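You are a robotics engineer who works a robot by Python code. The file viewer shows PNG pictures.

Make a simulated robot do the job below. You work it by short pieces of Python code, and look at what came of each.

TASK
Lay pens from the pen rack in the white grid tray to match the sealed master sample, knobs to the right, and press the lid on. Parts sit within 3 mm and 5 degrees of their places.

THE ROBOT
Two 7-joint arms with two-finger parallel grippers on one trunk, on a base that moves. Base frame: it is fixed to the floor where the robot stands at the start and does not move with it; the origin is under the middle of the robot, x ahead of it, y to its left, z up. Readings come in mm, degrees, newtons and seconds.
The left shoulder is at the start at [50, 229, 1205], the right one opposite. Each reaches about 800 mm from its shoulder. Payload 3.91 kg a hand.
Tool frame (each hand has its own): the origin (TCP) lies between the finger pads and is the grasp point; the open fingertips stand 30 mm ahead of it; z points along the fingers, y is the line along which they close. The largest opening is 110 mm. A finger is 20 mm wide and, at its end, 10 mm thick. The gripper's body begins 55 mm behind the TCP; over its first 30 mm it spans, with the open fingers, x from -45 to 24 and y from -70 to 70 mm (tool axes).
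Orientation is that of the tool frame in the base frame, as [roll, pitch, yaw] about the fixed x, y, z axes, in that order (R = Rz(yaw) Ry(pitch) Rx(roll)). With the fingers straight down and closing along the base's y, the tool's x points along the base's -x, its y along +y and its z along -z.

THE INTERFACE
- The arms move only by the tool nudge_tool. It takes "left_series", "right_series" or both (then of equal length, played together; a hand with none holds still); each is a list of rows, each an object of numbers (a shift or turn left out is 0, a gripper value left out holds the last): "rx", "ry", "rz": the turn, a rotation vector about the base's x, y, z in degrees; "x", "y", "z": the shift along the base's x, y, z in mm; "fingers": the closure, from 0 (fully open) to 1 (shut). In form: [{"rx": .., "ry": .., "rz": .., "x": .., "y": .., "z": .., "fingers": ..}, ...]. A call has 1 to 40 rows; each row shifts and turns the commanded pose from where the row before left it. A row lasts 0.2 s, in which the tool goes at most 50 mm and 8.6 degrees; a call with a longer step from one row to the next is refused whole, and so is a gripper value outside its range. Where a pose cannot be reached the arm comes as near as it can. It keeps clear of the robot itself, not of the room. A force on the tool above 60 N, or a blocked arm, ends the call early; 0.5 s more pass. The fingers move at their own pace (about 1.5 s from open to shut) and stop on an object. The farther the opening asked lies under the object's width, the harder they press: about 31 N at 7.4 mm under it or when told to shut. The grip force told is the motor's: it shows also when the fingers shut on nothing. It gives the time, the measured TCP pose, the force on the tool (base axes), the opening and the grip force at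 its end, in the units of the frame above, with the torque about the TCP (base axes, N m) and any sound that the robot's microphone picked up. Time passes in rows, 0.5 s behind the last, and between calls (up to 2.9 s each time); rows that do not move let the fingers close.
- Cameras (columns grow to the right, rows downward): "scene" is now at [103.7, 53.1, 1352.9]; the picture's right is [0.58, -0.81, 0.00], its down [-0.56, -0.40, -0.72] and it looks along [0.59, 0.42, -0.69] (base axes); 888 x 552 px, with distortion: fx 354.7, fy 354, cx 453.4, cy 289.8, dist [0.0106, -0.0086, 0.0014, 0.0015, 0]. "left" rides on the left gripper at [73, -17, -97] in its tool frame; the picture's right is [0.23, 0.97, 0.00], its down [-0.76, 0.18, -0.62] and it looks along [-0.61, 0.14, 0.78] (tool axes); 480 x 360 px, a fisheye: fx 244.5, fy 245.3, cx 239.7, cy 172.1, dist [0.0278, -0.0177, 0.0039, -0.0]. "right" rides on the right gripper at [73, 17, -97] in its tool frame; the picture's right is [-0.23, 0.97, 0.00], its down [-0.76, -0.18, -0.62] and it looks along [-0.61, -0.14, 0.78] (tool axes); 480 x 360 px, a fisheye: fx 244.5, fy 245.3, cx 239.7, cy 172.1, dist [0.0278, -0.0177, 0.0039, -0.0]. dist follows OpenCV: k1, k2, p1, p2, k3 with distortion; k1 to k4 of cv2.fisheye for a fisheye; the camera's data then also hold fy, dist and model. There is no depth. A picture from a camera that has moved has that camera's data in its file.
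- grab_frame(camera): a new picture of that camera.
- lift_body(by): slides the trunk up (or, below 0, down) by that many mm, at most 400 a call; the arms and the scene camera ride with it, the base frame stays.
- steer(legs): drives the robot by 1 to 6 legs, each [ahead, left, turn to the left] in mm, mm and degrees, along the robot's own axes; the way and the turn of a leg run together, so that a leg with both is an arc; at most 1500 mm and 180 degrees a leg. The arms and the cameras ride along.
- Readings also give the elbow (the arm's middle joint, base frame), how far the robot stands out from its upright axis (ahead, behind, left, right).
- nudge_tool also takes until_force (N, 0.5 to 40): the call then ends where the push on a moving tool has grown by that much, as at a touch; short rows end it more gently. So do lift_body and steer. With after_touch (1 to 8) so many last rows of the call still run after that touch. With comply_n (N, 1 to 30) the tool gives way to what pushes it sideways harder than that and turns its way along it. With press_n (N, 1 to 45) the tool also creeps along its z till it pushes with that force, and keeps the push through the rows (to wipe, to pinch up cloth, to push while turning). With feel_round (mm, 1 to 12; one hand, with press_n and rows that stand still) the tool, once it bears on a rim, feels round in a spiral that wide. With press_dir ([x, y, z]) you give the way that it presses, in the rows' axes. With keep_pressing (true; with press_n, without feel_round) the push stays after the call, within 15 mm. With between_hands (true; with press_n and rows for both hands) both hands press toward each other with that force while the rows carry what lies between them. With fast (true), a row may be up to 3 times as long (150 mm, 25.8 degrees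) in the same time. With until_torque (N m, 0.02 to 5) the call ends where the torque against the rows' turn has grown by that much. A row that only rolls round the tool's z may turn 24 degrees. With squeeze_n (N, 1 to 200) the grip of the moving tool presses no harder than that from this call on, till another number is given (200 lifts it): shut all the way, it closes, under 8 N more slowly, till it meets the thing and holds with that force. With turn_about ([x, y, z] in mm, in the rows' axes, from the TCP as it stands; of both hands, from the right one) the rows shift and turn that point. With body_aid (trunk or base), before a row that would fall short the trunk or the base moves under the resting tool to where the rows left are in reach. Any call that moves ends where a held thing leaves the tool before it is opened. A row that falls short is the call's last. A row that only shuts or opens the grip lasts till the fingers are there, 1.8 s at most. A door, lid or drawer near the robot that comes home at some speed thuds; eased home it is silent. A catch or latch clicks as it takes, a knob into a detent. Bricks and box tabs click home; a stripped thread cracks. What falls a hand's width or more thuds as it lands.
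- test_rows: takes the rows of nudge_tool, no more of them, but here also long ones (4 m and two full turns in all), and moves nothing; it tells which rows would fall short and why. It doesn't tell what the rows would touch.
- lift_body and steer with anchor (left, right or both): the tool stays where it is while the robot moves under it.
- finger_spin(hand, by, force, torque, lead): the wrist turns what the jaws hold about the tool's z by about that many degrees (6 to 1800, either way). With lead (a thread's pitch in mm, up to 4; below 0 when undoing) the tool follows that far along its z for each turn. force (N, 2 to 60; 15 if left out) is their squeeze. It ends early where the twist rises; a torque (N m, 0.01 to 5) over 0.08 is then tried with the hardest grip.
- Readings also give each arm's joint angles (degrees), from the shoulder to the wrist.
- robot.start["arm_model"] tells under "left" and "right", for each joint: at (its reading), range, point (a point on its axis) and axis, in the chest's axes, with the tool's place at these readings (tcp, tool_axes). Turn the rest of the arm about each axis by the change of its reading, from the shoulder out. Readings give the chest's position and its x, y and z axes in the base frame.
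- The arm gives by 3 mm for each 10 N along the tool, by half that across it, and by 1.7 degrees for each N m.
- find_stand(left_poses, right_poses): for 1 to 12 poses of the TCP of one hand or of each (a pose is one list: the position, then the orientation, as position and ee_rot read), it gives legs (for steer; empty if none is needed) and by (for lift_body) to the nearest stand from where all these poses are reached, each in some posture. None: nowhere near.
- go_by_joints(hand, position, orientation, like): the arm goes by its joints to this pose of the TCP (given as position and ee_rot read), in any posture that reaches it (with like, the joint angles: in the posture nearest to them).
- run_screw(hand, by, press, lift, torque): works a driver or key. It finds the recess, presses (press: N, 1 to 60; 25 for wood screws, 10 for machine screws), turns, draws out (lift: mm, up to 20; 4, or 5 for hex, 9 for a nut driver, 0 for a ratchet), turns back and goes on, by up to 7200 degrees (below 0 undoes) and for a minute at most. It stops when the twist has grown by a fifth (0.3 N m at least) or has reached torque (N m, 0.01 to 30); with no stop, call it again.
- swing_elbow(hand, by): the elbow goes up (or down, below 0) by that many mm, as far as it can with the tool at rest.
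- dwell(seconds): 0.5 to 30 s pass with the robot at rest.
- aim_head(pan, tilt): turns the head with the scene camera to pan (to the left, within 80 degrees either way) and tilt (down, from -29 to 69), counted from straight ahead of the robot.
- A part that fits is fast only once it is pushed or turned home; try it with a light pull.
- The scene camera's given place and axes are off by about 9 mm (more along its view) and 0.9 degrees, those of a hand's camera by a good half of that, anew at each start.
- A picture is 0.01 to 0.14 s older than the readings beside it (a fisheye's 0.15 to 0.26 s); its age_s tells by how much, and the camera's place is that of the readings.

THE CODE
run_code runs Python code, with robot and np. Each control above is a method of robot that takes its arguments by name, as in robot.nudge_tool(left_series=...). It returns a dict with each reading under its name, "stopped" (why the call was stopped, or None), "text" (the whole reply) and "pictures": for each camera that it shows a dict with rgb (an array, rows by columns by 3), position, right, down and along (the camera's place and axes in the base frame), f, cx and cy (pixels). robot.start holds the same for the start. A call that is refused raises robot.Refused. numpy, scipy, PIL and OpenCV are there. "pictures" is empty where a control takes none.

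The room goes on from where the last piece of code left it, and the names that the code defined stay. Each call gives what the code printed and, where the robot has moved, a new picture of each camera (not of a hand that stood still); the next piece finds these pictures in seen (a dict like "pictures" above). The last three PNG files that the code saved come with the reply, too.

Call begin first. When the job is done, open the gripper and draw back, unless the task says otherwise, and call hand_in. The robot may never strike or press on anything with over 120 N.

Request:
begin()

```text
The code runs in /workdir/runs/start0.
t: 0.0
left_position: [332.5, 326.7, 1111.4]
left_ee_rot: [180.0, 0.0, -180.0]
left_force: [0.4, -1.0, -0.6]
left_wrist_torque: [0.01, 0.0, -0.03]
left_finger_gap: 109.6
left_gripper_force: 0.0
left_joint angles: [-16.9, 109.7, 28.5, 126.0, 111.3, -87.2, 43.2]
left_elbow: [98.2, 518.8, 1309.8]
right_position: [412.9, 47.7, 1143.5]
right_ee_rot: [-180.0, 0.1, -180.0]
right_force: [-0.5, -0.2, -0.7]
right_wrist_torque: [-0.01, 0.01, 0.01]
right_finger_gap: 109.8
right_gripper_force: 0.1
right_joint angles: [100.7, 5.6, -79.3, 85.7, 100.0, -102.3, 82.1]
right_elbow: [355.1, -241.3, 1265.5]
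trunk travel left (down, up): [-425.0, 78.0]
robot x, y, heading: [3.8, -1.6, -0.2]
stands out: [459.0, 295.0, 590.0, 298.0]
chest position: [2.1, -0.3, 1204.8]
chest axes: [[1.0, 0.0, 0.0], [0.0, 1.0, 0.0], [0.0, 0.0, 1.0]]
head pan, tilt: [35.5, 43.9]
at 0 s; pictures: scene, right, left
```

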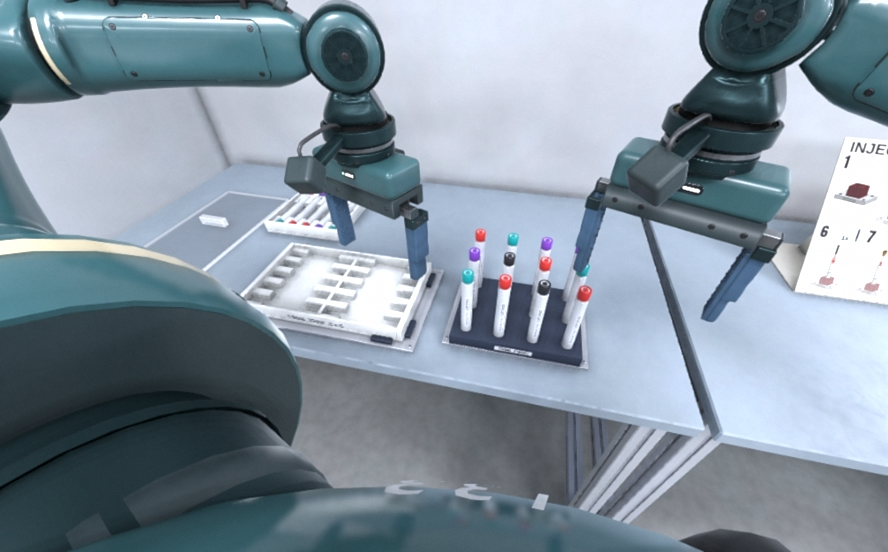

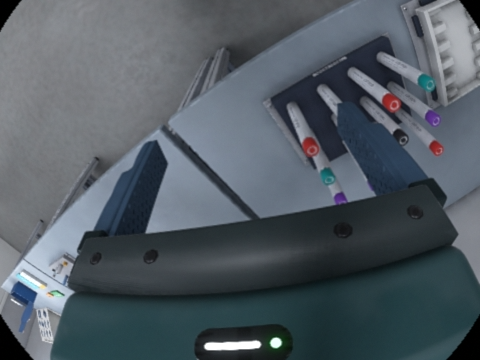

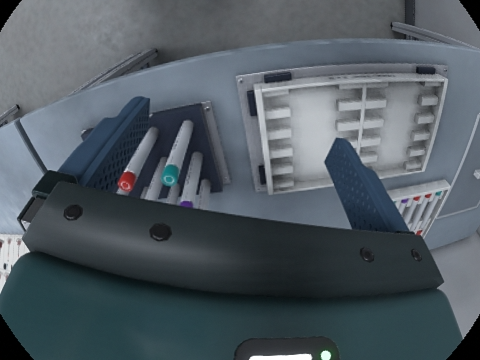

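```python
import numpy as np, cv2
from PIL import Image
print(robot.start.keys())
for k,v in robot.start['pictures'].items():
    print(k,{a:(b if a!='rgb' else b.shape) for a,b in v.items()})
print(robot.start['arm_model'])
def up(img,name,box=None,s=2):
    if box: img=img[box[1]:box[3],box[0]:box[2]]
    Image.fromarray(cv2.resize(img,None,fx=s,fy=s,interpolation=cv2.INTER_CUBIC)).save(name)
up(robot.start['pictures']['scene']['rgb'],'a.png',(130,150,630,400),3)
```

```text
dict_keys(['stopped', 'text', 't', 'left_position', 'left_ee_rot', 'left_force', 'left_wrist_torque', 'left_finger_gap', 'left_gripper_force', 'left_joint angles', 'left_elbow', 'right_position', 'right_ee_rot', 'right_force', 'right_wrist_torque', 'right_finger_gap', 'right_gripper_force', 'right_joint angles', 'right_elbow', 'trunk travel left (down, up)', 'robot x, y, heading', 'stands out', 'chest position', 'chest axes', 'head pan, tilt', 'pictures', 'arm_model'])
scene {'position': array([ 103.7,   53.1, 1352.9]), 'right': array([ 0.5809, -0.814 ,  0.    ]), 'down': array([-0.5647, -0.403 , -0.7202]), 'along': array([ 0.5862,  0.4183, -0.6938]), 'f': 354.7, 'cx': 453.4, 'cy': 289.8, 'fy': 354.0, 'dist': array([ 0.0106, -0.0086,  0.0014,  0.0015,  0.    ]), 'model': 'radial', 'age_s': 0.029, 'rgb': (552, 888, 3)}
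right {'position': array([ 341.3,   64.1, 1241.5]), 'right': array([2.283e-01, 9.737e-01, 4.000e-04]), 'down': array([ 0.7615, -0.1788,  0.623 ]), 'along': array([ 0.6066, -0.1419, -0.7823]), 'f': 244.5, 'cx': 239.7, 'cy': 172.1, 'fy': 245.3, 'dist': array([ 0.0278, -0.0177,  0.0039, -0.    ]), 'model': 'fisheye', 'age_s': 0.225, 'rgb': (360, 480, 3)}
left {'position': array([ 257.1,  309. , 1208.9]), 'right': array([-2.290e-01,  9.734e-01, -4.000e-04]), 'down': array([0.7607, 0.1792, 0.6238]), 'along': array([ 0.6073,  0.1426, -0.7816]), 'f': 244.5, 'cx': 239.7, 'cy': 172.1, 'fy': 245.3, 'dist': array([ 0.0278, -0.0177,  0.0039, -0.    ]), 'model': 'fisheye', 'age_s': 0.218, 'rgb': (360, 480, 3)}
{'left': {'at': [-16.86, 109.66, 28.47, 125.96, 111.3, -87.25, 43.22], 'range': [[-66.0, 170.0], [-23.0, 147.0], [-147.0, 147.0], [2.0, 144.0], [-164.0, 164.0], [-115.0, 115.0], [-172.0, 172.0]], 'point': [[50.0, 164.6, 0.0], [50.0, 229.0, 0.0], [59.1, 316.6, 29.9], [99.7, 517.7, 103.3], [182.7, 465.5, 106.0], [331.4, 326.2, 96.2], [331.4, 326.2, 41.2]], 'axis': [[0.0, -1.0, 0.0], [0.957, 0.0, -0.2901], [-0.0976, -0.9417, -0.3219], [0.2161, 0.2957, -0.9305], [-0.729, 0.6829, 0.0477], [-0.6836, -0.7298, -0.0003], [-0.0004, 0.0, 1.0]], 'slides': [False, False, False, False, False, False, False], 'tcp': [331.5, 326.2, -93.8], 'tool_axes': [[-1.0, -0.0016, -0.0004], [-0.0016, 1.0, 0.0], [0.0004, 0.0, -1.0]]}, 'right': {'at': [100.72, 5.63, -79.32, 85.68, 100.0, -102.32, 82.13], 'range': [[-66.0, 170.0], [-23.0, 147.0], [-147.0, 147.0], [2.0, 144.0], [-164.0, 164.0], [-115.0, 115.0], [-172.0, 172.0]], 'point': [[50.0, -164.6, 0.0], [50.0, -229.0, 0.0], [140.9, -238.1, 17.2], [354.3, -239.9, 61.4], [386.6, -150.4, 85.3], [413.8, 47.0, 128.8], [413.8, 47.0, 73.8]], 'axis': [[0.0, -1.0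, 0.0], [0.1861, 0.0, -0.9825], [0.9778, -0.0981, 0.1852], [-0.2007, -0.1845, 0.9621], [0.1337, 0.9678, 0.2135], [0.9906, -0.1369, 0.0], [0.0, 0.0001, -1.0]], 'slides': [False, False, False, False, False, False, False], 'tcp': [413.8, 47.0, -61.2], 'tool_axes': [[-1.0, 0.0, 0.0], [0.0, 1.0, 0.0001], [0.0, 0.0001, -1.0]]}}
at 0 s; pictures: a.png
```

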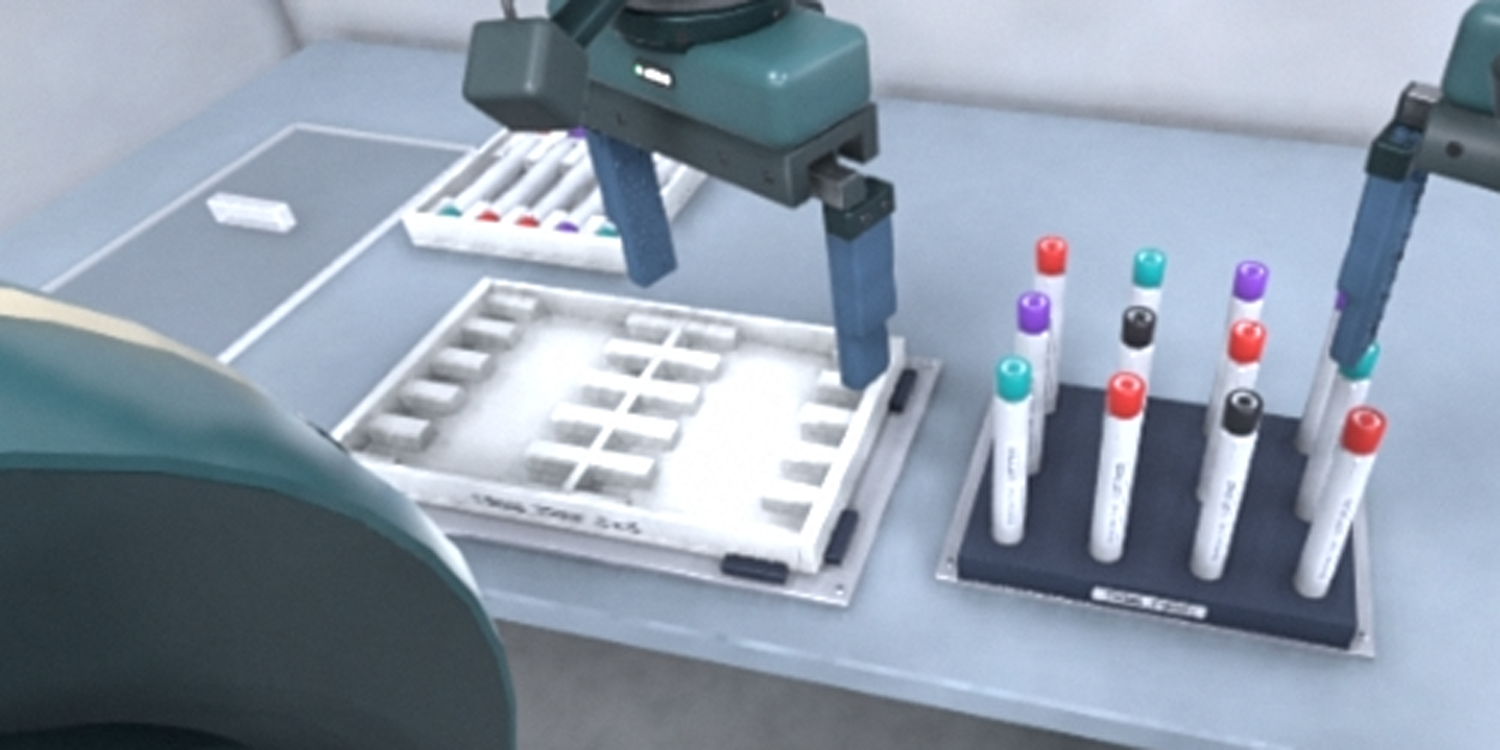

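```python
from scipy.spatial.transform import Rotation as Rot
from scipy.optimize import least_squares
np.set_printoptions(precision=2,suppress=True,linewidth=160)
def K(c): return np.array([[c['f'],0,c['cx']],[0,c.get('fy',c['f']),c['cy']],[0,0,1.]])
def CR(c): return np.array([c['right'],c['down'],c['along']]).T
def ray(c,uv):
    p=np.array(uv,float).reshape(-1,1,2)
    if c['model']=='fisheye': n=cv2.fisheye.undistortPoints(p,K(c),np.array(c['dist'],float))
    else: n=cv2.undistortPoints(p,K(c),np.array(c['dist'],float))
    n=n.reshape(-1,2); d=np.c_[n,np.ones(len(n))]@CR(c).T
    d/=np.linalg.norm(d,axis=1)[:,None]
    return d[0] if np.ndim(uv)==1 else d
def proj(c,P):
    Q=(np.atleast_2d(np.array(P,float))-c['position'])@CR(c)
    if c['model']=='fisheye':
        r=np.hypot(Q[:,0],Q[:,1]); th=np.arctan2(r,Q[:,2]); k=c['dist']
        td=th*(1+k[0]*th**2+k[1]*th**4+k[2]*th**6+k[3]*th**8)
        s=td/np.maximum(r,1e-9)
        uv=np.c_[c['f']*Q[:,0]*s+c['cx'],c['fy']*Q[:,1]*s+c['cy']]
    else:
        uv=cv2.projectPoints(Q.reshape(-1,1,3),np.zeros(3),np.zeros(3),K(c),np.array(c['dist'],float))[0].reshape(-1,2)
    return uv[0] if np.ndim(P)==1 else uv
def onz(c,uv,z):
    d=ray(c,uv); o=np.array(c['position'])
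    if d.ndim==1: return o+d*(z-o[2])/d[2]
    return o+d*((z-o[2])/d[:,2])[:,None]
def tri(obs):
    A=np.zeros((3,3));b=np.zeros(3)
    for c,uv in obs:
        d=ray(c,uv);M=np.eye(3)-np.outer(d,d);A+=M;b+=M@c['position']
    P=np.linalg.solve(A,b)
    return P,[np.round(proj(c,P)-uv,1) for c,uv in obs]
S0=robot.start['pictures']
print(tri([(S0['scene'],(468,273)),(S0['left'],(170,176)),(S0['right'],(427,83))]))
print(tri([(S0['scene'],(505,278)),(S0['left'],(126,183)),(S0['right'],(392,103))]))
print(tri([(S0['scene'],(584,291)),(S0['right'],(311,148))]))
print(tri([(S0['scene'],(412,350)),(S0['left'],(236,75)),(S0['right'],(401,5))]))
r=robot.aim_head(pan=-15,tilt=30); print(r['text'])
c1=robot.grab_frame(camera='scene')['pictures']['scene']
up(c1['rgb'],'a.png',s=1.5)
r=robot.aim_head(pan=55,tilt=35)
```

```text
(array([447.12, 271.08, 997.35]), [array([-0.1, -0.1]), array([0.1, 1.1]), array([-0.7, -1. ])])
(array([ 466.74,  217.14, 1001.35]), [array([ 0.7, -0.3]), array([0.5, 0.3]), array([-0.1, -1. ])])
(array([519.07, 114.44, 990.35]), [array([0.1, 0.1]), array([ 0.2, -0. ])])
(array([361.16, 327.02, 853.8 ]), [array([-1.2, -0.2]), array([-0.5,  2.3]), array([-1.3, -1.4])])
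t: 1.6
left_position: [332.5, 326.7, 1111.4]
left_ee_rot: [180.0, 0.0, -180.0]
left_force: [0.6, 0.3, 0.6]
left_wrist_torque: [-0.02, 0.02, 0.02]
left_finger_gap: 109.6
left_gripper_force: 0.0
left_joint angles: [-16.9, 109.7, 28.5, 126.0, 111.3, -87.2, 43.2]
left_elbow: [98.2, 518.8, 1309.8]
right_position: [412.9, 47.7, 1143.5]
right_ee_rot: [-180.0, 0.1, -180.0]
right_force: [0.7, 0.8, -0.9]
right_wrist_torque: [-0.03, -0.03, 0.02]
right_finger_gap: 109.8
right_gripper_force: 0.1
right_joint angles: [100.7, 5.6, -79.3, 85.7, 100.0, -102.3, 82.1]
right_elbow: [355.1, -241.3, 1265.5]
trunk travel left (down, up): [-425.0, 78.0]
robot x, y, heading: [3.8, -1.6, -0.2]
stands out: [459.0, 295.0, 590.0, 298.0]
chest position: [2.1, -0.3, 1204.8]
chest axes: [[1.0, 0.0, 0.0], [0.0, 1.0, 0.0], [0.0, 0.0, 1.0]]
head pan, tilt: [-15.1, 30.1]
at 3 s; pictures: scene, a.png
```

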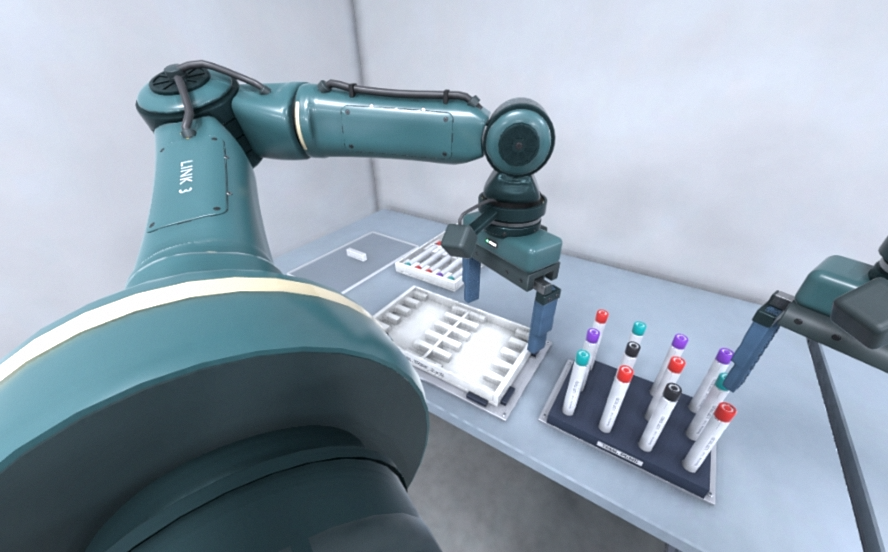

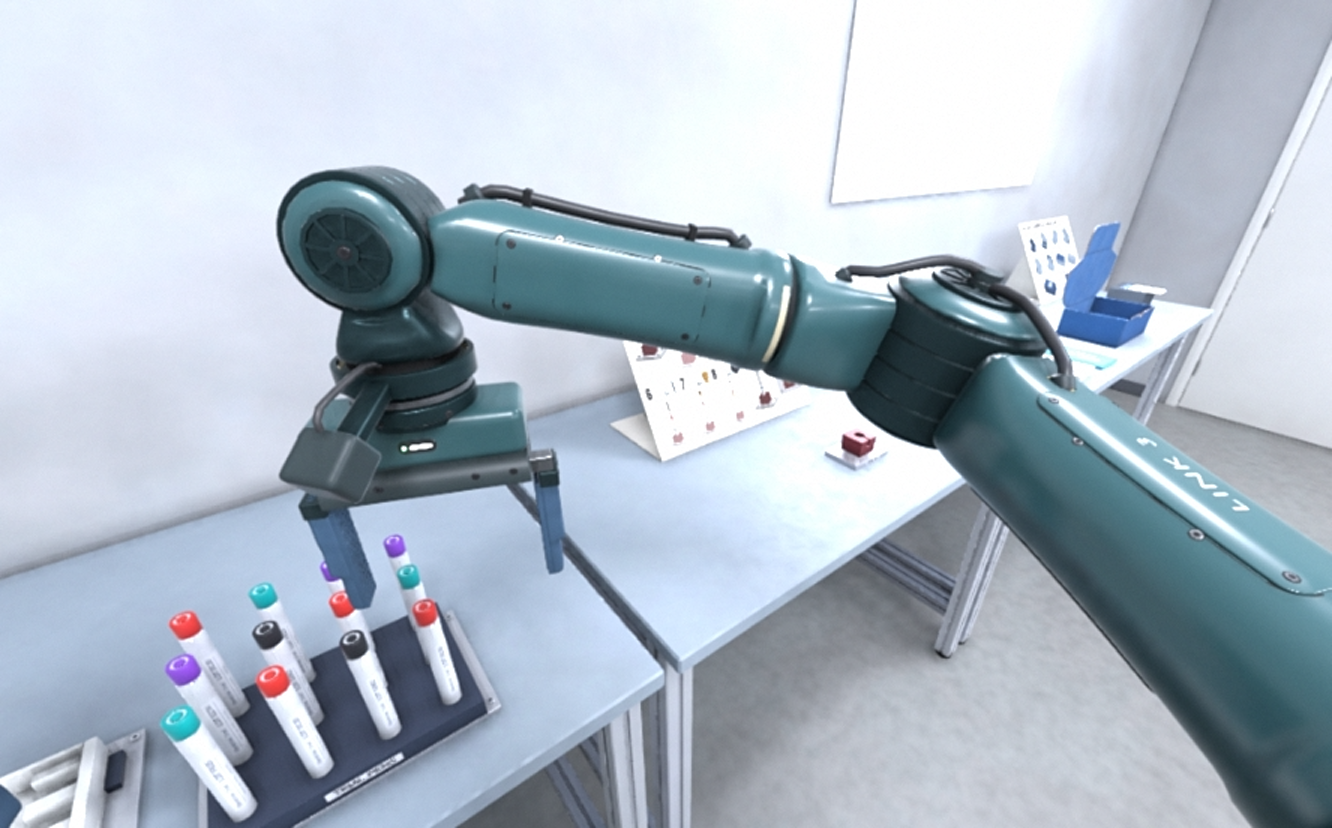

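```python
c=S0['scene']; c2=seen['scene']
for n,uv,z in [('edge1',(300,358),850),('edge2',(700,433),850),('edge3',(880,468),850),('farL',(232,163),850),('far',(640,217),850),('trayFR',(403,333),880),('trayBR',(431,264),880),('trayBL',(292,243),880),('trayFL',(238,297),880),('sampleFL',(264,221),880),('lidBL',(228,192),853),('lidknob',(214,220),865),('rackFL',(443,343),853),('rackFR',(587,368),853),('leg',(630,425),830)]:
    print(n,onz(c,uv,z))
up(c2['rgb'],'a.png',(270,200,570,430),4)
```

```text
edge1 [240.63 471.76 850.  ]
edge2 [ 492.89 -102.91  850.  ]
edge3 [ 580.83 -310.34  850.  ]
farL [ 595.63 1290.72  850.  ]
far [1030.88  121.93  850.  ]
trayFR [366.75 346.43 880.  ]
trayBR [539.28 421.16 880.  ]
trayBL [417.09 718.76 880.  ]
trayFL [252.15 657.27 880.  ]
sampleFL [433.3  849.01 880.  ]
lidBL [ 480.95 1112.19  853.  ]
lidknob [374.11 980.18 865.  ]
rackFL [405.63 291.01 853.  ]
rackFR [502.56  67.4  853.  ]
leg [460.23 -21.1  830.  ]
at 3 s; pictures: a.png
```

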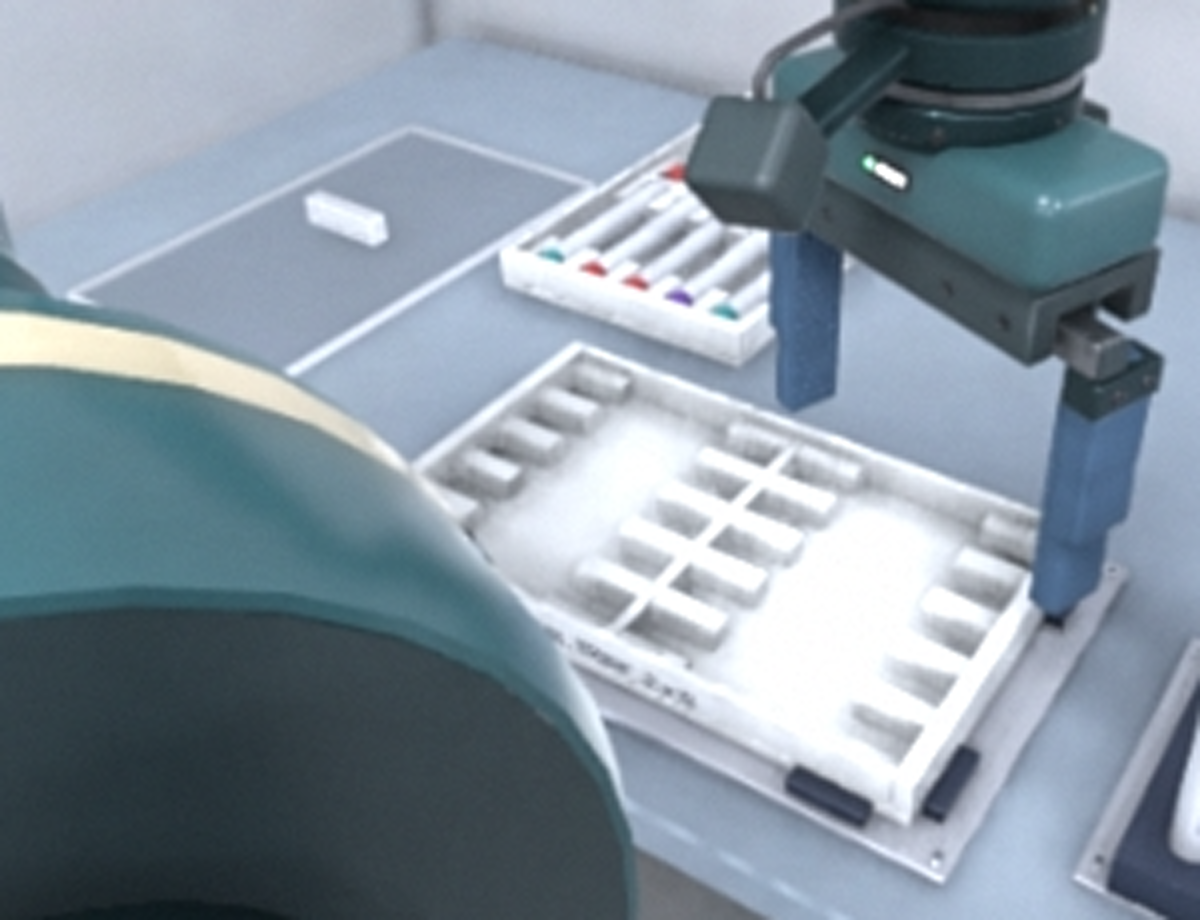

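```python
r=robot.steer(legs=[[0,0,23.7],[0,200,0]]); print(r['text'])
r=robot.aim_head(pan=45,tilt=20)
c3=robot.grab_frame(camera='scene')['pictures']['scene']
up(c3['rgb'],'a.png',s=1.5)
r=robot.aim_head(pan=15,tilt=35)
```

```text
t: 6.9
left_position: [85.4, 620.4, 1111.4]
left_ee_rot: [-179.9, 0.0, -155.8]
left_force: [0.1, -0.5, 0.0]
left_wrist_torque: [-0.01, -0.03, -0.02]
left_finger_gap: 109.6
left_gripper_force: 0.0
left_joint angles: [-16.9, 109.6, 28.5, 126.0, 111.3, -87.3, 43.2]
left_elbow: [-205.7, 703.3, 1307.9]
right_position: [274.5, 400.3, 1143.3]
right_ee_rot: [-179.9, 0.0, -155.9]
right_force: [0.3, -0.8, 0.5]
right_wrist_torque: [-0.02, -0.01, 0.01]
right_finger_gap: 109.8
right_gripper_force: 0.0
right_joint angles: [100.7, 5.6, -79.3, 85.7, 100.0, -102.3, 82.1]
right_elbow: [337.8, 113.1, 1264.9]
trunk travel left (down, up): [-425.0, 78.0]
robot x, y, heading: [-82.3, 183.3, 24.3]
stands out: [459.0, 295.0, 591.0, 297.0]
chest position: [-84.8, 187.9, 1206.2]
chest axes: [[0.9129, 0.4081, 0.0], [-0.4081, 0.9129, -0.0011], [-0.0005, 0.001, 1.0]]
head pan, tilt: [55.0, 35.0]
at 9 s; pictures: scene, right, left, a.png
```

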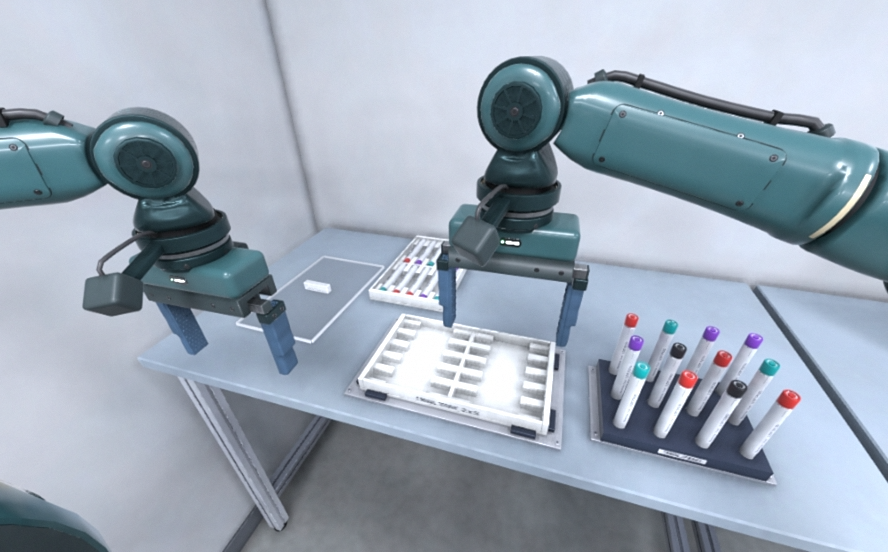

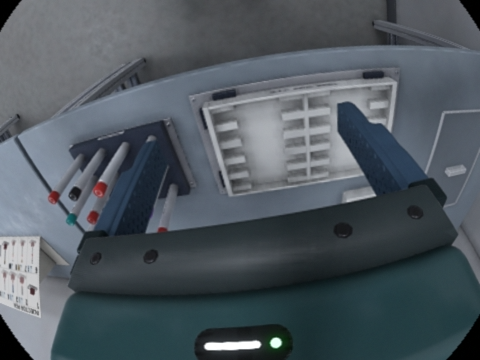

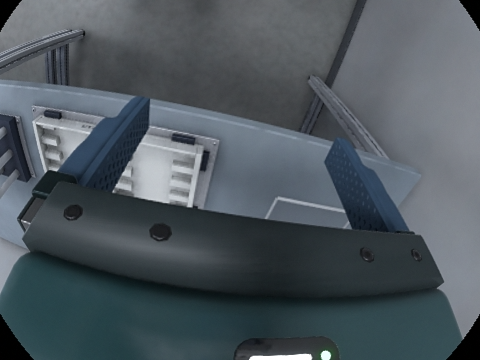

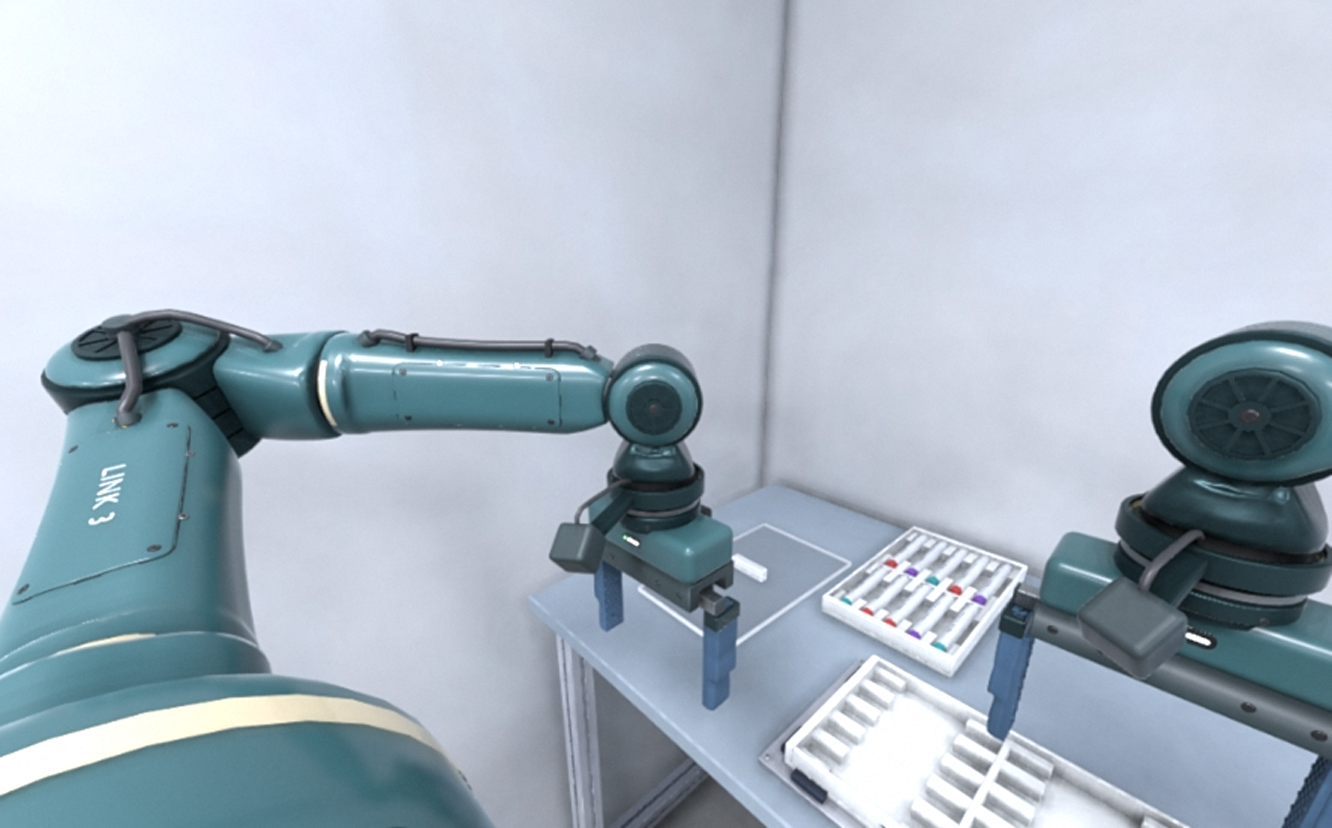

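```python
S1=dict(seen)
c=S1['scene']
for n,uv in [('e1',(139,359)),('e2',(520,480)),('e3',(700,522))]: print(n,onz(c,uv,850))
a=onz(c,(139,359),850);b=onz(c,(700,522),850);print(np.degrees(np.arctan2(-(a-b)[0],(a-b)[1])))
TH=23.5
def setT(th):
    global RT
    RT=Rot.from_euler('z',th,degrees=True).as_matrix()
setT(TH)
def T(P): return np.array(P,float)@RT   # base->table
def B(P): return np.array(P,float)@RT.T # table->base
print('wall',T(onz(S1['left'],(360,3),0)),T(onz(S1['left'],(333,70),0)),T(onz(c,(225,551),0)))
for n,uv,z in [('tableFL',(139,359),850),('tableBL',(326,229),850),('lid',(324,257),853),('lid',(383,266),853),('lid',(310,341),853),('lid',(237,324),853),('handle',(317,285),870),('sFL',(369,290),880),('sBL',(416,237),880),('tBL',(401,315),880),('tBR',(556,344),880),('tFR',(548,422),880),('tFL',(357,378),880)]:
    print(n,T(onz(c,uv,z)))
for uv in [(641,367),(689,376),(738,385),(790,395),(636,340),(679,347),(724,355),(771,364),(632,317),(671,323),(712,330),(755,337)]: print(T(onz(c,uv,1000)))
up(c3['rgb'],'a.png',(535,340,700,460),8)
```

```text
e1 [  12.08 1061.08  850.  ]
e2 [283.19 351.57 850.  ]
e3 [384.85 141.56 850.  ]
22.067378123365835
wall [  43.09 1059.55    0.  ] [ 425.   1050.52    0.  ] [ 364.68 1076.25   -0.  ]
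tableFL [434.18 968.26 850.  ]
tableBL [1061.36  939.09  850.  ]
lid [887.78 836.39 853.  ]
lid [887.38 649.23 853.  ]
lid [567.84 667.46 853.  ]
lid [572.22 855.93 853.  ]
handle [734.02 755.   870.  ]
sFL [736.37 612.35 880.  ]
sBL [1030.71  603.08  880.  ]
tBL [668.83 502.01 880.  ]
tBR [667.2  174.41 880.  ]
tFR [485.16 179.42 880.  ]
tFL [484.21 508.95 880.  ]
[ 518.4    74.54 1000.  ]
[ 518.59   15.48 1000.  ]
[ 519.11  -41.82 1000.  ]
[ 518.77  -99.46 1000.  ]
[ 574.43   73.77 1000.  ]
[ 575.54   15.59 1000.  ]
[ 575.15  -42.12 1000.  ]
[ 573.38  -99.04 1000.  ]
[ 630.95   72.62 1000.  ]
[ 631.66   15.27 1000.  ]
[ 630.6   -41.96 1000.  ]
[ 630.44  -99.52 1000.  ]
at 9 s; pictures: a.png
```

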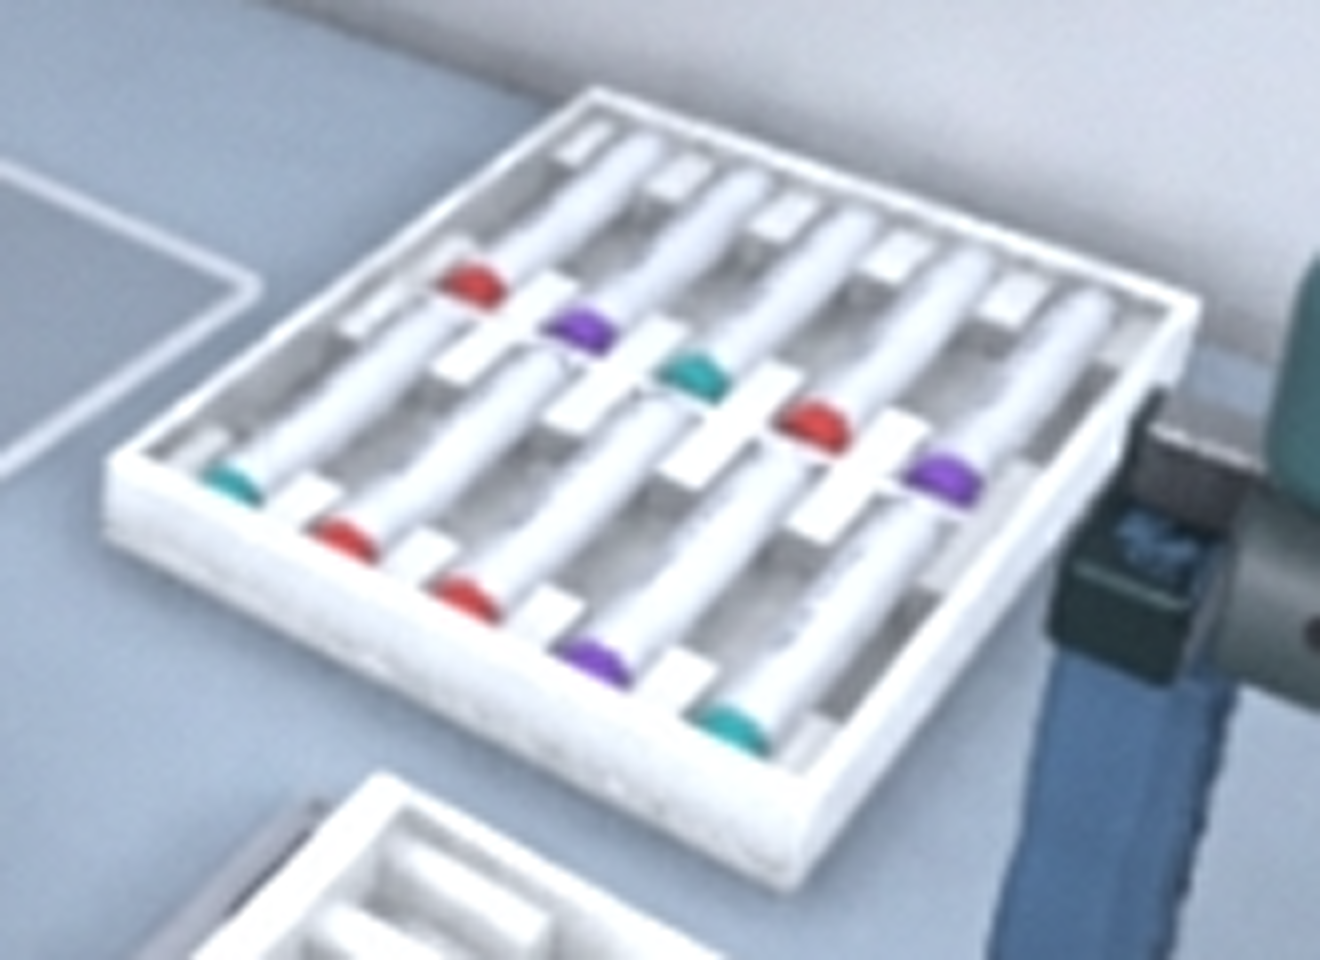

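```python
st={'r':r}
def upd(r):
    st['r']=r; return r
def pose(h,r=None):
    r=r or st['r']
    return T(r[h+'_position']), RT.T@Rot.from_euler('xyz',r[h+'_ee_rot'],degrees=True).as_matrix()
def Rz(a): return Rot.from_euler('z',a,degrees=True).as_matrix()
def Ry(a): return Rot.from_euler('y',a,degrees=True).as_matrix()
def Rx(a): return Rot.from_euler('x',a,degrees=True).as_matrix()
RD=np.diag([-1.,1,-1])
def mkrows(p0,R0,p1,R1,step=40,astep=7.5,fingers=None,n=None):
    d=B(np.array(p1,float)-p0); rv=B(Rot.from_matrix(R1@R0.T).as_rotvec(degrees=True))
    n=n or int(max(1,np.ceil(np.linalg.norm(d)/step),np.ceil(np.linalg.norm(rv)/astep)))
    row=dict(x=d[0]/n,y=d[1]/n,z=d[2]/n,rx=rv[0]/n,ry=rv[1]/n,rz=rv[2]/n)
    row={k:float(v) for k,v in row.items()}
    if fingers is not None: row['fingers']=float(fingers)
    return [dict(row) for _ in range(n)]
def path(h,wps,**k):
    p,R=pose(h);rows=[]
    for q,Q in wps:
        q=p if q is None else np.array(q,float); Q=R if Q is None else Q
        rows+=mkrows(p,R,q,Q,**k);p,R=q,Q
    return rows
def show(h):
    r=st['r'];p,R=pose(h)
    print(h,'p',p,'x',R[:,0],'z',R[:,2],'gap',r[h+'_finger_gap'],'gf',r[h+'_gripper_force'],'F',T(r[h+'_force']),'q',r[h+'_joint angles'],'elb',T(r[h+'_elbow']),'stop',r['stopped'])
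def go(h,wps,step=40,astep=7.5,fingers=None,quiet=False,**k):
    rows=path(h,wps,step=step,astep=astep,fingers=fingers)
    for i in range(0,len(rows),40):
        r=upd(robot.nudge_tool(**{h+'_series':rows[i:i+40]},**k))
        if r['stopped']: break
    if not quiet or r['stopped']: show(h)
    return r
def test(h,wps,**k):
    print(robot.test_rows(**{h+'_series':path(h,wps,step=400,astep=90)})['text'])
def pic(n): return robot.grab_frame(camera=n)['pictures'][n]
show('left');show('right')
test('left',[((600,500,1120),Ry(-15)@RD)])
```

```text
left p [ 326.46  534.13 1111.2 ] x [-1.   -0.01  0.  ] z [-0.  0. -1.] gap 109.6 gf 0.1 F [ 0.54 -0.02 -0.3 ] q [-16.9, 109.7, 28.5, 126.0, 111.3, -87.2, 43.2] elb [  91.8   726.99 1307.9 ] stop None
right p [ 410.51  254.19 1144.7 ] x [-1.   -0.01  0.  ] z [-0.  0. -1.] gap 109.8 gf 0.1 F [-0.21 -0.24 -0.1 ] q [100.7, 5.6, -79.3, 85.7, 100.0, -102.3, 82.1] elb [ 355.14  -31.64 1266.6 ] stop None
every row is in reach
at 9 s; pictures: scene
```

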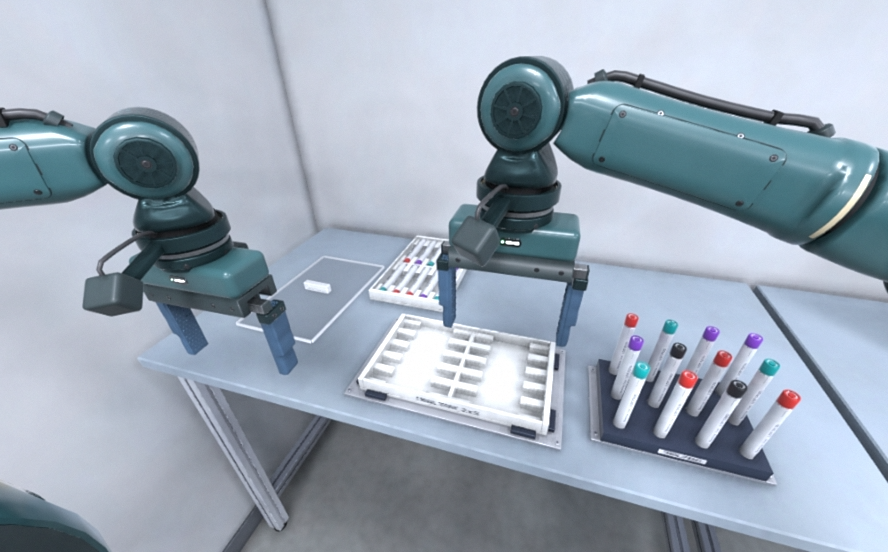

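```python
go('left',[((600,420,1080),Ry(-20)@RD)])
r=upd(robot.steer(legs=[[100,110,-0.8]])); print(r['robot x, y, heading'],T([*r['robot x, y, heading'][:2],0]),r['stopped'])
go('left',[((720,520,1000),Ry(-15)@RD)])
cL=pic('left'); up(cL['rgb'],'a.png',s=3)
```

```text
left p [ 598.76  420.31 1080.6 ] x [-0.94  0.   -0.34] z [ 0.34  0.   -0.94] gap 109.6 gf 0.0 F [0.22 0.01 0.7 ] q [-65.2, 146.8, 59.6, 80.4, 99.6, -63.5, 43.3] elb [ 293.43  590.58 1306.5 ] stop None
[-36.3, 325.1, 23.5] [ 96.34 312.61   0.  ] None
left p [ 701.9   525.61 1072.4 ] x [-0.94  0.01 -0.34] z [ 0.34 -0.   -0.94] gap 109.6 gf 0.0 F [-0.13  0.71  0.6 ] q [-66.0, 147.0, 59.4, 80.0, 99.7, -62.9, 43.1] elb [ 397.58  697.95 1306.  ] stop None
at 14 s; pictures: scene, right, left, a.png
```

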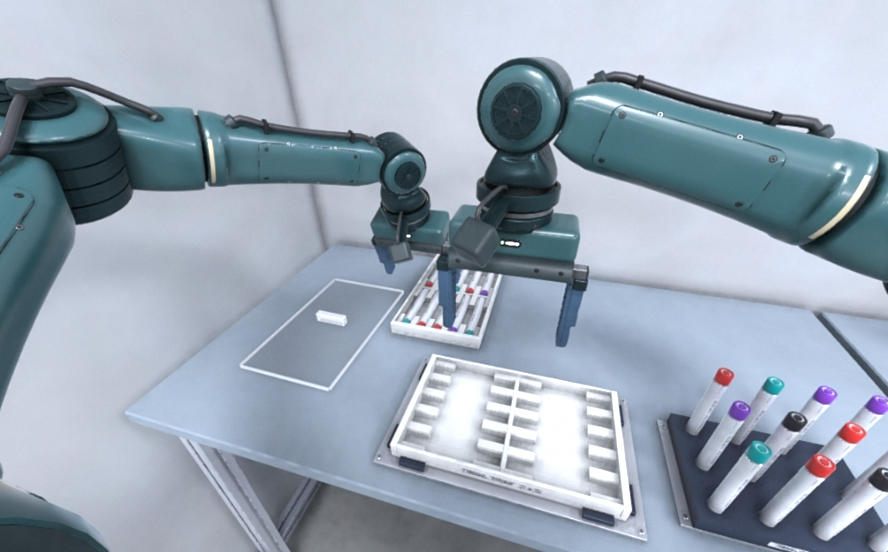

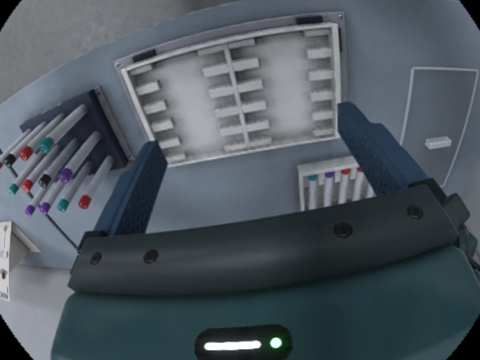

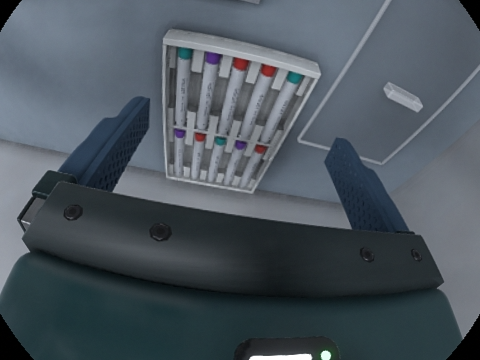

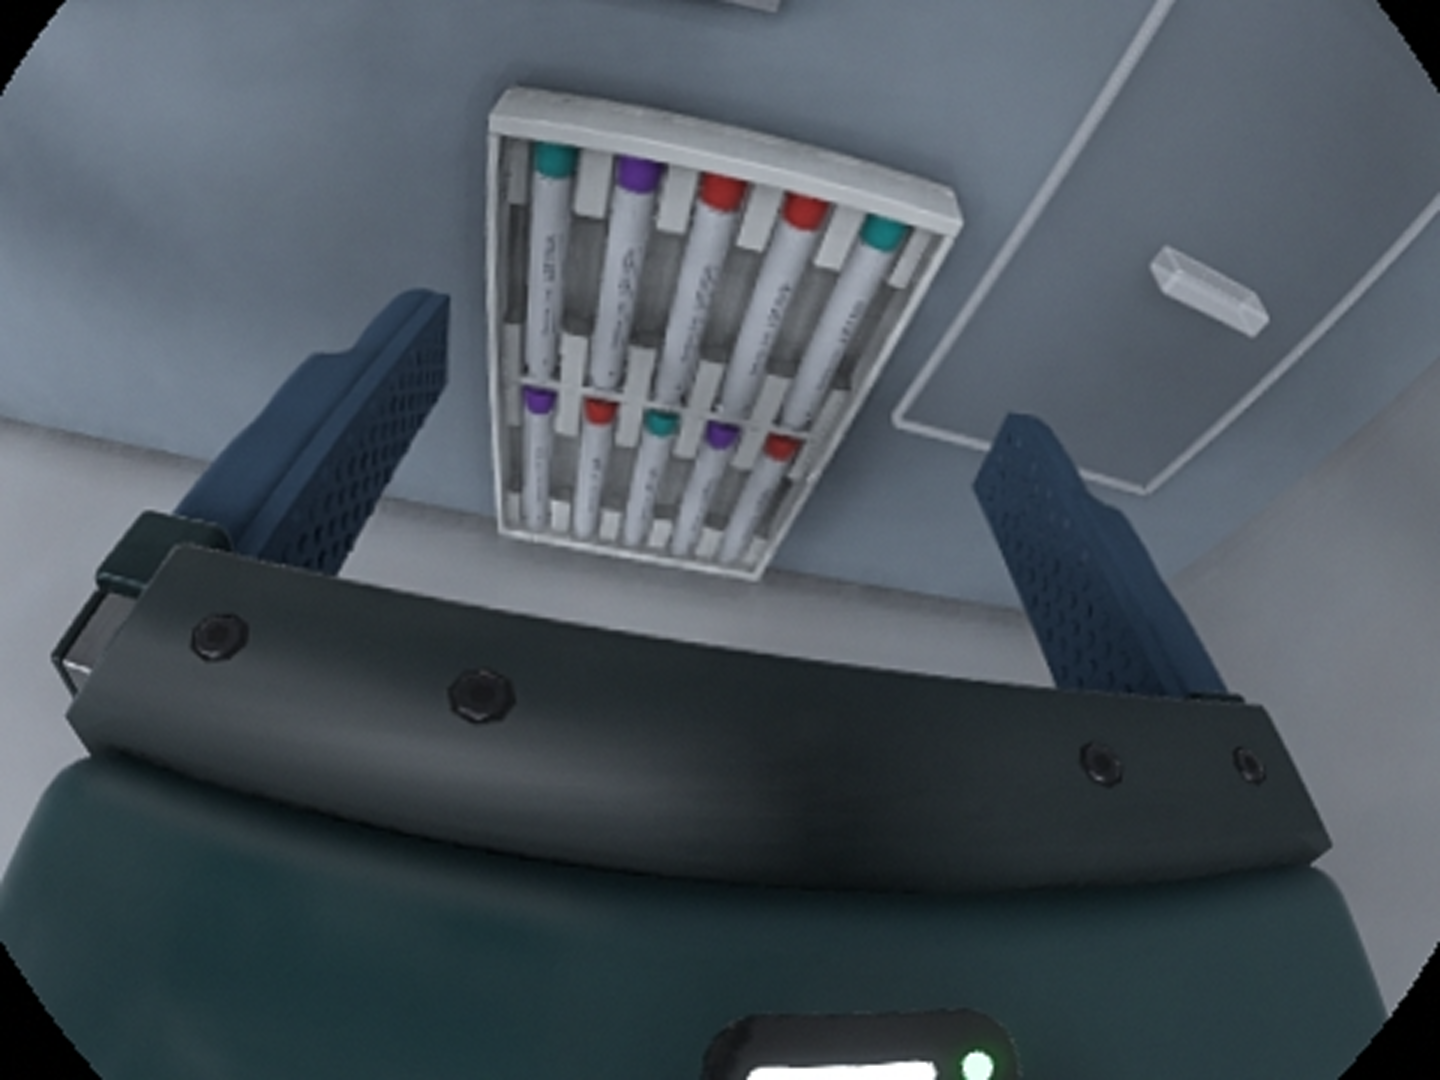

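```python
print(st['r']['text'])
AM=robot.start['arm_model']
def fk(h,q,full=False):
    m=AM[h];R=np.eye(3);t=np.zeros(3);pts=[];ax=[]
    for i in range(7):
        a=R@np.array(m['axis'][i]);a/=np.linalg.norm(a);p=R@np.array(m['point'][i])+t
        pts.append(p);ax.append(a)
        Q=Rot.from_rotvec(a*np.radians(q[i]-m['at'][i])).as_matrix()
        R=Q@R;t=Q@(t-p)+p
    P=R@np.array(m['tcp'])+t;O=R@np.array(m['tool_axes']).T
    return (P,O,np.array(pts),np.array(ax)) if full else (P,O)
def chest():
    r=st['r'];return T(r['chest position']),RT.T@np.array(r['chest axes']).T
def fkT(h,q,ch=None):
    c,C=ch or chest();P,O,pts,ax=fk(h,q,True);return c+C@P,C@O,c+pts@C.T
def ik(h,p,R,q0,ch=None,w=0.02,marg=4):
    c,C=ch or chest();pc=C.T@(np.array(p,float)-c);Rc=C.T@R
    rg=np.array(AM[h]['range']);lo=rg[:,0]+marg;hi=rg[:,1]-marg
    q0=np.clip(np.array(q0,float),lo+.1,hi-.1)
    def f(q):
        P,O=fk(h,q);return np.r_[P-pc,3*Rot.from_matrix(O@Rc.T).as_rotvec(degrees=True),w*(q-q0)]
    def J(q):
        P,O,pts,ax=fk(h,q,True)
        return np.r_[np.cross(ax,P-pts).T*np.pi/180,3*ax.T,w*np.eye(7)]
    s=least_squares(f,q0,jac=J,bounds=(lo,hi),max_nfev=60)
    return s.x,np.linalg.norm(s.fun[:6])
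def iks(h,p,R,n=40,ch=None):
    rg=np.array(AM[h]['range']);out=[];rs=np.random.RandomState(0)
    for i in range(n):
        q,e=ik(h,p,R,rs.uniform(rg[:,0],rg[:,1]),ch,w=0.003)
        if e<1: out.append((min(np.min(q-rg[:,0]),np.min(rg[:,1]-q)),q,fkT(h,q,ch)[2][3]))
    out.sort(key=lambda a:-a[0]);return out
for h in('left','right'): print(fkT(h,st['r'][h+'_joint angles'])[:2],pose(h))
for o in iks('left',(730,520,980),Ry(-10)@RD)[:6]: print(o)
RG=np.array([[0,0,1],[0,-1,0],[1,0,0.]]).T
RP=np.array([[0,-1,0],[-1,0,0],[0,0,-1.]]).T
for nm,p,R in [('g1',(495,75,940),RG),('g2',(495,-100,940),RG),('g3',(610,-100,940),RG),('p1',(510,260,890),RP),('p2',(645,425,890),RP)]:
    print(nm)
    for o in iks('right',p,R)[:5]: print('  ',o)
```

```text
t: 14.2
left_position: [434.1, 761.9, 1072.4]
left_ee_rot: [-180.0, 19.6, -156.9]
left_force: [-0.4, 0.6, 0.6]
left_wrist_torque: [-0.01, 0.02, 0.01]
left_finger_gap: 109.6
left_gripper_force: 0.0
left_joint angles: [-66.0, 147.0, 59.4, 80.0, 99.7, -62.9, 43.1]
left_elbow: [86.3, 798.6, 1306.0]
left hand out of reach, approached as far as the arm can: row 1 (row 1: joint 1, 2 at its end (1 is at the shoulder); short by 19.0 mm and 1.0 degrees)
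right_position: [325.8, 536.8, 1142.7]
right_ee_rot: [-179.9, 0.0, -156.5]
right_force: [-0.1, -0.3, 0.9]
right_wrist_torque: [0.01, -0.01, 0.0]
right_finger_gap: 109.8
right_gripper_force: 0.1
right_joint angles: [100.7, 5.7, -79.4, 85.7, 99.9, -102.3, 82.1]
right_elbow: [384.0, 249.2, 1267.2]
left joints allow a turn about the tool's z of: [210.0, -130.0]
trunk travel left (down, up): [-426.0, 77.0]
robot x, y, heading: [-36.1, 325.5, 23.5]
stands out: [627.0, 295.0, 457.0, 298.0]
chest position: [-36.4, 328.4, 1204.9]
chest axes: [[0.9171, 0.3988, 0.0002], [-0.3988, 0.9171, 0.0001], [-0.0002, -0.0002, 1.0]]
head pan, tilt: [15.0, 35.1]
(array([ 701.79,  526.41, 1070.53]), array([[-0.94,  0.01,  0.33],
       [ 0.01,  1.  , -0.01],
       [-0.33, -0.  , -0.94]])) (array([ 701.9 ,  525.61, 1072.4 ]), array([[-0.94,  0.01,  0.34],
       [ 0.01,  1.  , -0.  ],
       [-0.34, -0.  , -0.94]]))
(array([ 512.02,  362.13, 1143.28]), array([[-1.,  0.,  0.],
       [ 0.,  1., -0.],
       [-0., -0., -1.]])) (array([ 512.83,  362.37, 1142.7 ]), array([[-1.,  0., -0.],
       [ 0.,  1., -0.],
       [ 0., -0., -1.]]))
(np.float64(27.540181162154013), array([ 75.97,  24.58, -68.77,  58.72,  66.01, -87.46,  30.6 ]), array([ 430.39,  656.67, 1141.88]))
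(np.float64(25.517739735027078), array([  90.26,   26.01,  -98.78,   58.73,  -90.81,   74.33, -146.48]), array([ 434.88,  662.8 , 1203.33]))
(np.float64(25.281648178657434), array([ 73.53,  23.59, -63.35,  58.72,  61.66, -89.72,  29.49]), array([ 429.45,  652.36, 1131.11]))
(np.float64(24.31559007094353), array([  99.31,   23.24, -118.39,   58.73,  -74.73,   65.44, -147.68]), array([ 437.06,  650.76, 1242.89]))
(np.float64(24.298524331339962), array([  81.11,   25.9 ,  -79.78,   58.73, -105.42,   82.74, -147.7 ]), array([ 432.16,  662.36, 1164.16]))
(np.float64(24.156606821094954), array([  80.56,   25.81,  -78.63,   58.73, -106.3 ,   83.23, -147.84]), array([ 431.98,  661.96, 1161.82]))
g1
   (np.float64(17.084325886501034), array([-30.6 ,  15.41,  -5.92, 126.92, 117.02,  14.51,  72.57]), array([ 12.34,   6.28, 937.06]))
   (np.float64(17.081213453188255), array([-12.67,  52.47, -38.86, 126.92, 110.84,  53.09, 102.08]), array([ 119.21, -151.55, 1007.55]))
   (np.float64(17.079520974339403), array([  2.23,  59.97, -57.27, 126.92, 113.5 ,  63.71, 107.15]), array([ 165.02, -173.29, 1035.74]))
   (np.float64(17.0794454938125), array([  1.8 ,  59.82, -56.76, 126.92, 113.43,  63.46, 107.03]), array([ 163.9 , -172.92, 1035.06]))
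   (np.float64(17.07935024866441), array([  4.3 ,  60.6 , -59.71, 126.92, 113.83,  64.84, 107.7 ]), array([ 170.2 , -174.93, 1038.9 ]))
g2
   (np.float64(28.73156634017772), array([-32.86,  23.36,  22.98, 115.27, 122.9 ,  -8.91,  88.3 ]), array([ 10.34, -43.39, 958.43]))
   (np.float64(28.699058609246137), array([ -34.66,   27.42,   20.84,  115.3 ,  -28.75,    5.75, -117.53]), array([  8.31, -62.35, 970.61]))
   (np.float64(28.69891162399935), array([ -34.47,   26.98,   21.07,  115.3 ,  -33.09,    6.  , -113.46]), array([  8.44, -60.32, 969.26]))
   (np.float64(28.6988221228043), array([-29.04,  15.69,  27.35, 115.3 , -77.26,  17.01, -76.44]), array([ 19.47,  -5.99, 937.52]))
   (np.float64(28.69868142096591), array([ -34.48,   27.  ,   21.06,  115.3 ,  -32.91,    5.99, -113.63]), array([  8.44, -60.42, 969.32]))
g3
   (np.float64(44.14946542035929), array([ -10.84,   35.26,    5.73,   99.85,  -28.19,   -1.17, -116.16]), array([119.75, -93.89, 953.66]))
   (np.float64(44.14887138984038), array([-11.25,  40.59,   1.3 ,  99.85, -77.81,  -6.13, -62.02]), array([ 121.31, -115.35,  970.39]))
   (np.float64(44.14874787375231), array([-11.19,  44.99,  -2.59,  99.85, -80.07, -10.59, -56.02]), array([ 124.52, -131.86,  985.33]))
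   (np.float64(44.14852076012454), array([-10.95,  47.52,  -4.98,  99.85, -80.09, -13.17, -53.84]), array([ 127.14, -140.78,  994.31]))
   (np.float64(44.14850365588127), array([ -10.85,   35.37,    5.64,   99.85,  -32.8 ,   -1.23, -111.46]), array([119.76, -94.35, 953.99]))
p1
   (np.float64(41.36318788010263), array([  83.91,   23.26, -105.64,  100.53,   80.89,  -73.43,  -10.64]), array([ 437.77,  -18.08, 1168.6 ]))
   (np.float64(38.397666370310816), array([  86.34,   22.57, -108.6 ,  100.53,   82.71,  -71.04,  -10.27]), array([ 440.1 ,  -14.83, 1179.87]))
   (np.float64(34.58928217531013), array([  89.44,   21.5 , -112.41,  100.53,   85.11,  -67.9 ,   -9.91]), array([ 442.69,   -9.75, 1194.46]))
   (np.float64(33.21128036546693), array([  90.55,   21.05, -113.79,  100.53,   86.01,  -66.74,   -9.82]), array([ 443.51,   -7.64, 1199.76]))
   (np.float64(15.667301041955739), array([ 54.94,  22.36, -70.59, 100.53,  58.88, -99.33, -20.04]), array([ 391.98,  -13.85, 1041.59]))
p2
at 14 s; pictures: none, as the robot has not moved
```

```python
def shortf(r):
    for l in r['text'].split('\n'):
        if 'reach' in l or 'sound' in l or 'short' in l or 'stop' in l or 'heard' in l: print('  !!',l)
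r=upd(robot.swing_elbow(hand='left',by=-150)); show('left'); shortf(r)
```

```text
left p [ 701.94  525.7  1072.2 ] x [-0.94  0.01 -0.33] z [ 0.33 -0.   -0.94] gap 109.6 gf 0.0 F [0.88 0.27 0.6 ] q [-66.0, 147.0, 59.4, 80.0, 99.7, -62.9, 43.1] elb [ 397.58  697.95 1306.  ] stop None
  !! left hand out of reach, approached as far as the arm can: row 1
at 15 s; pictures: scene
```

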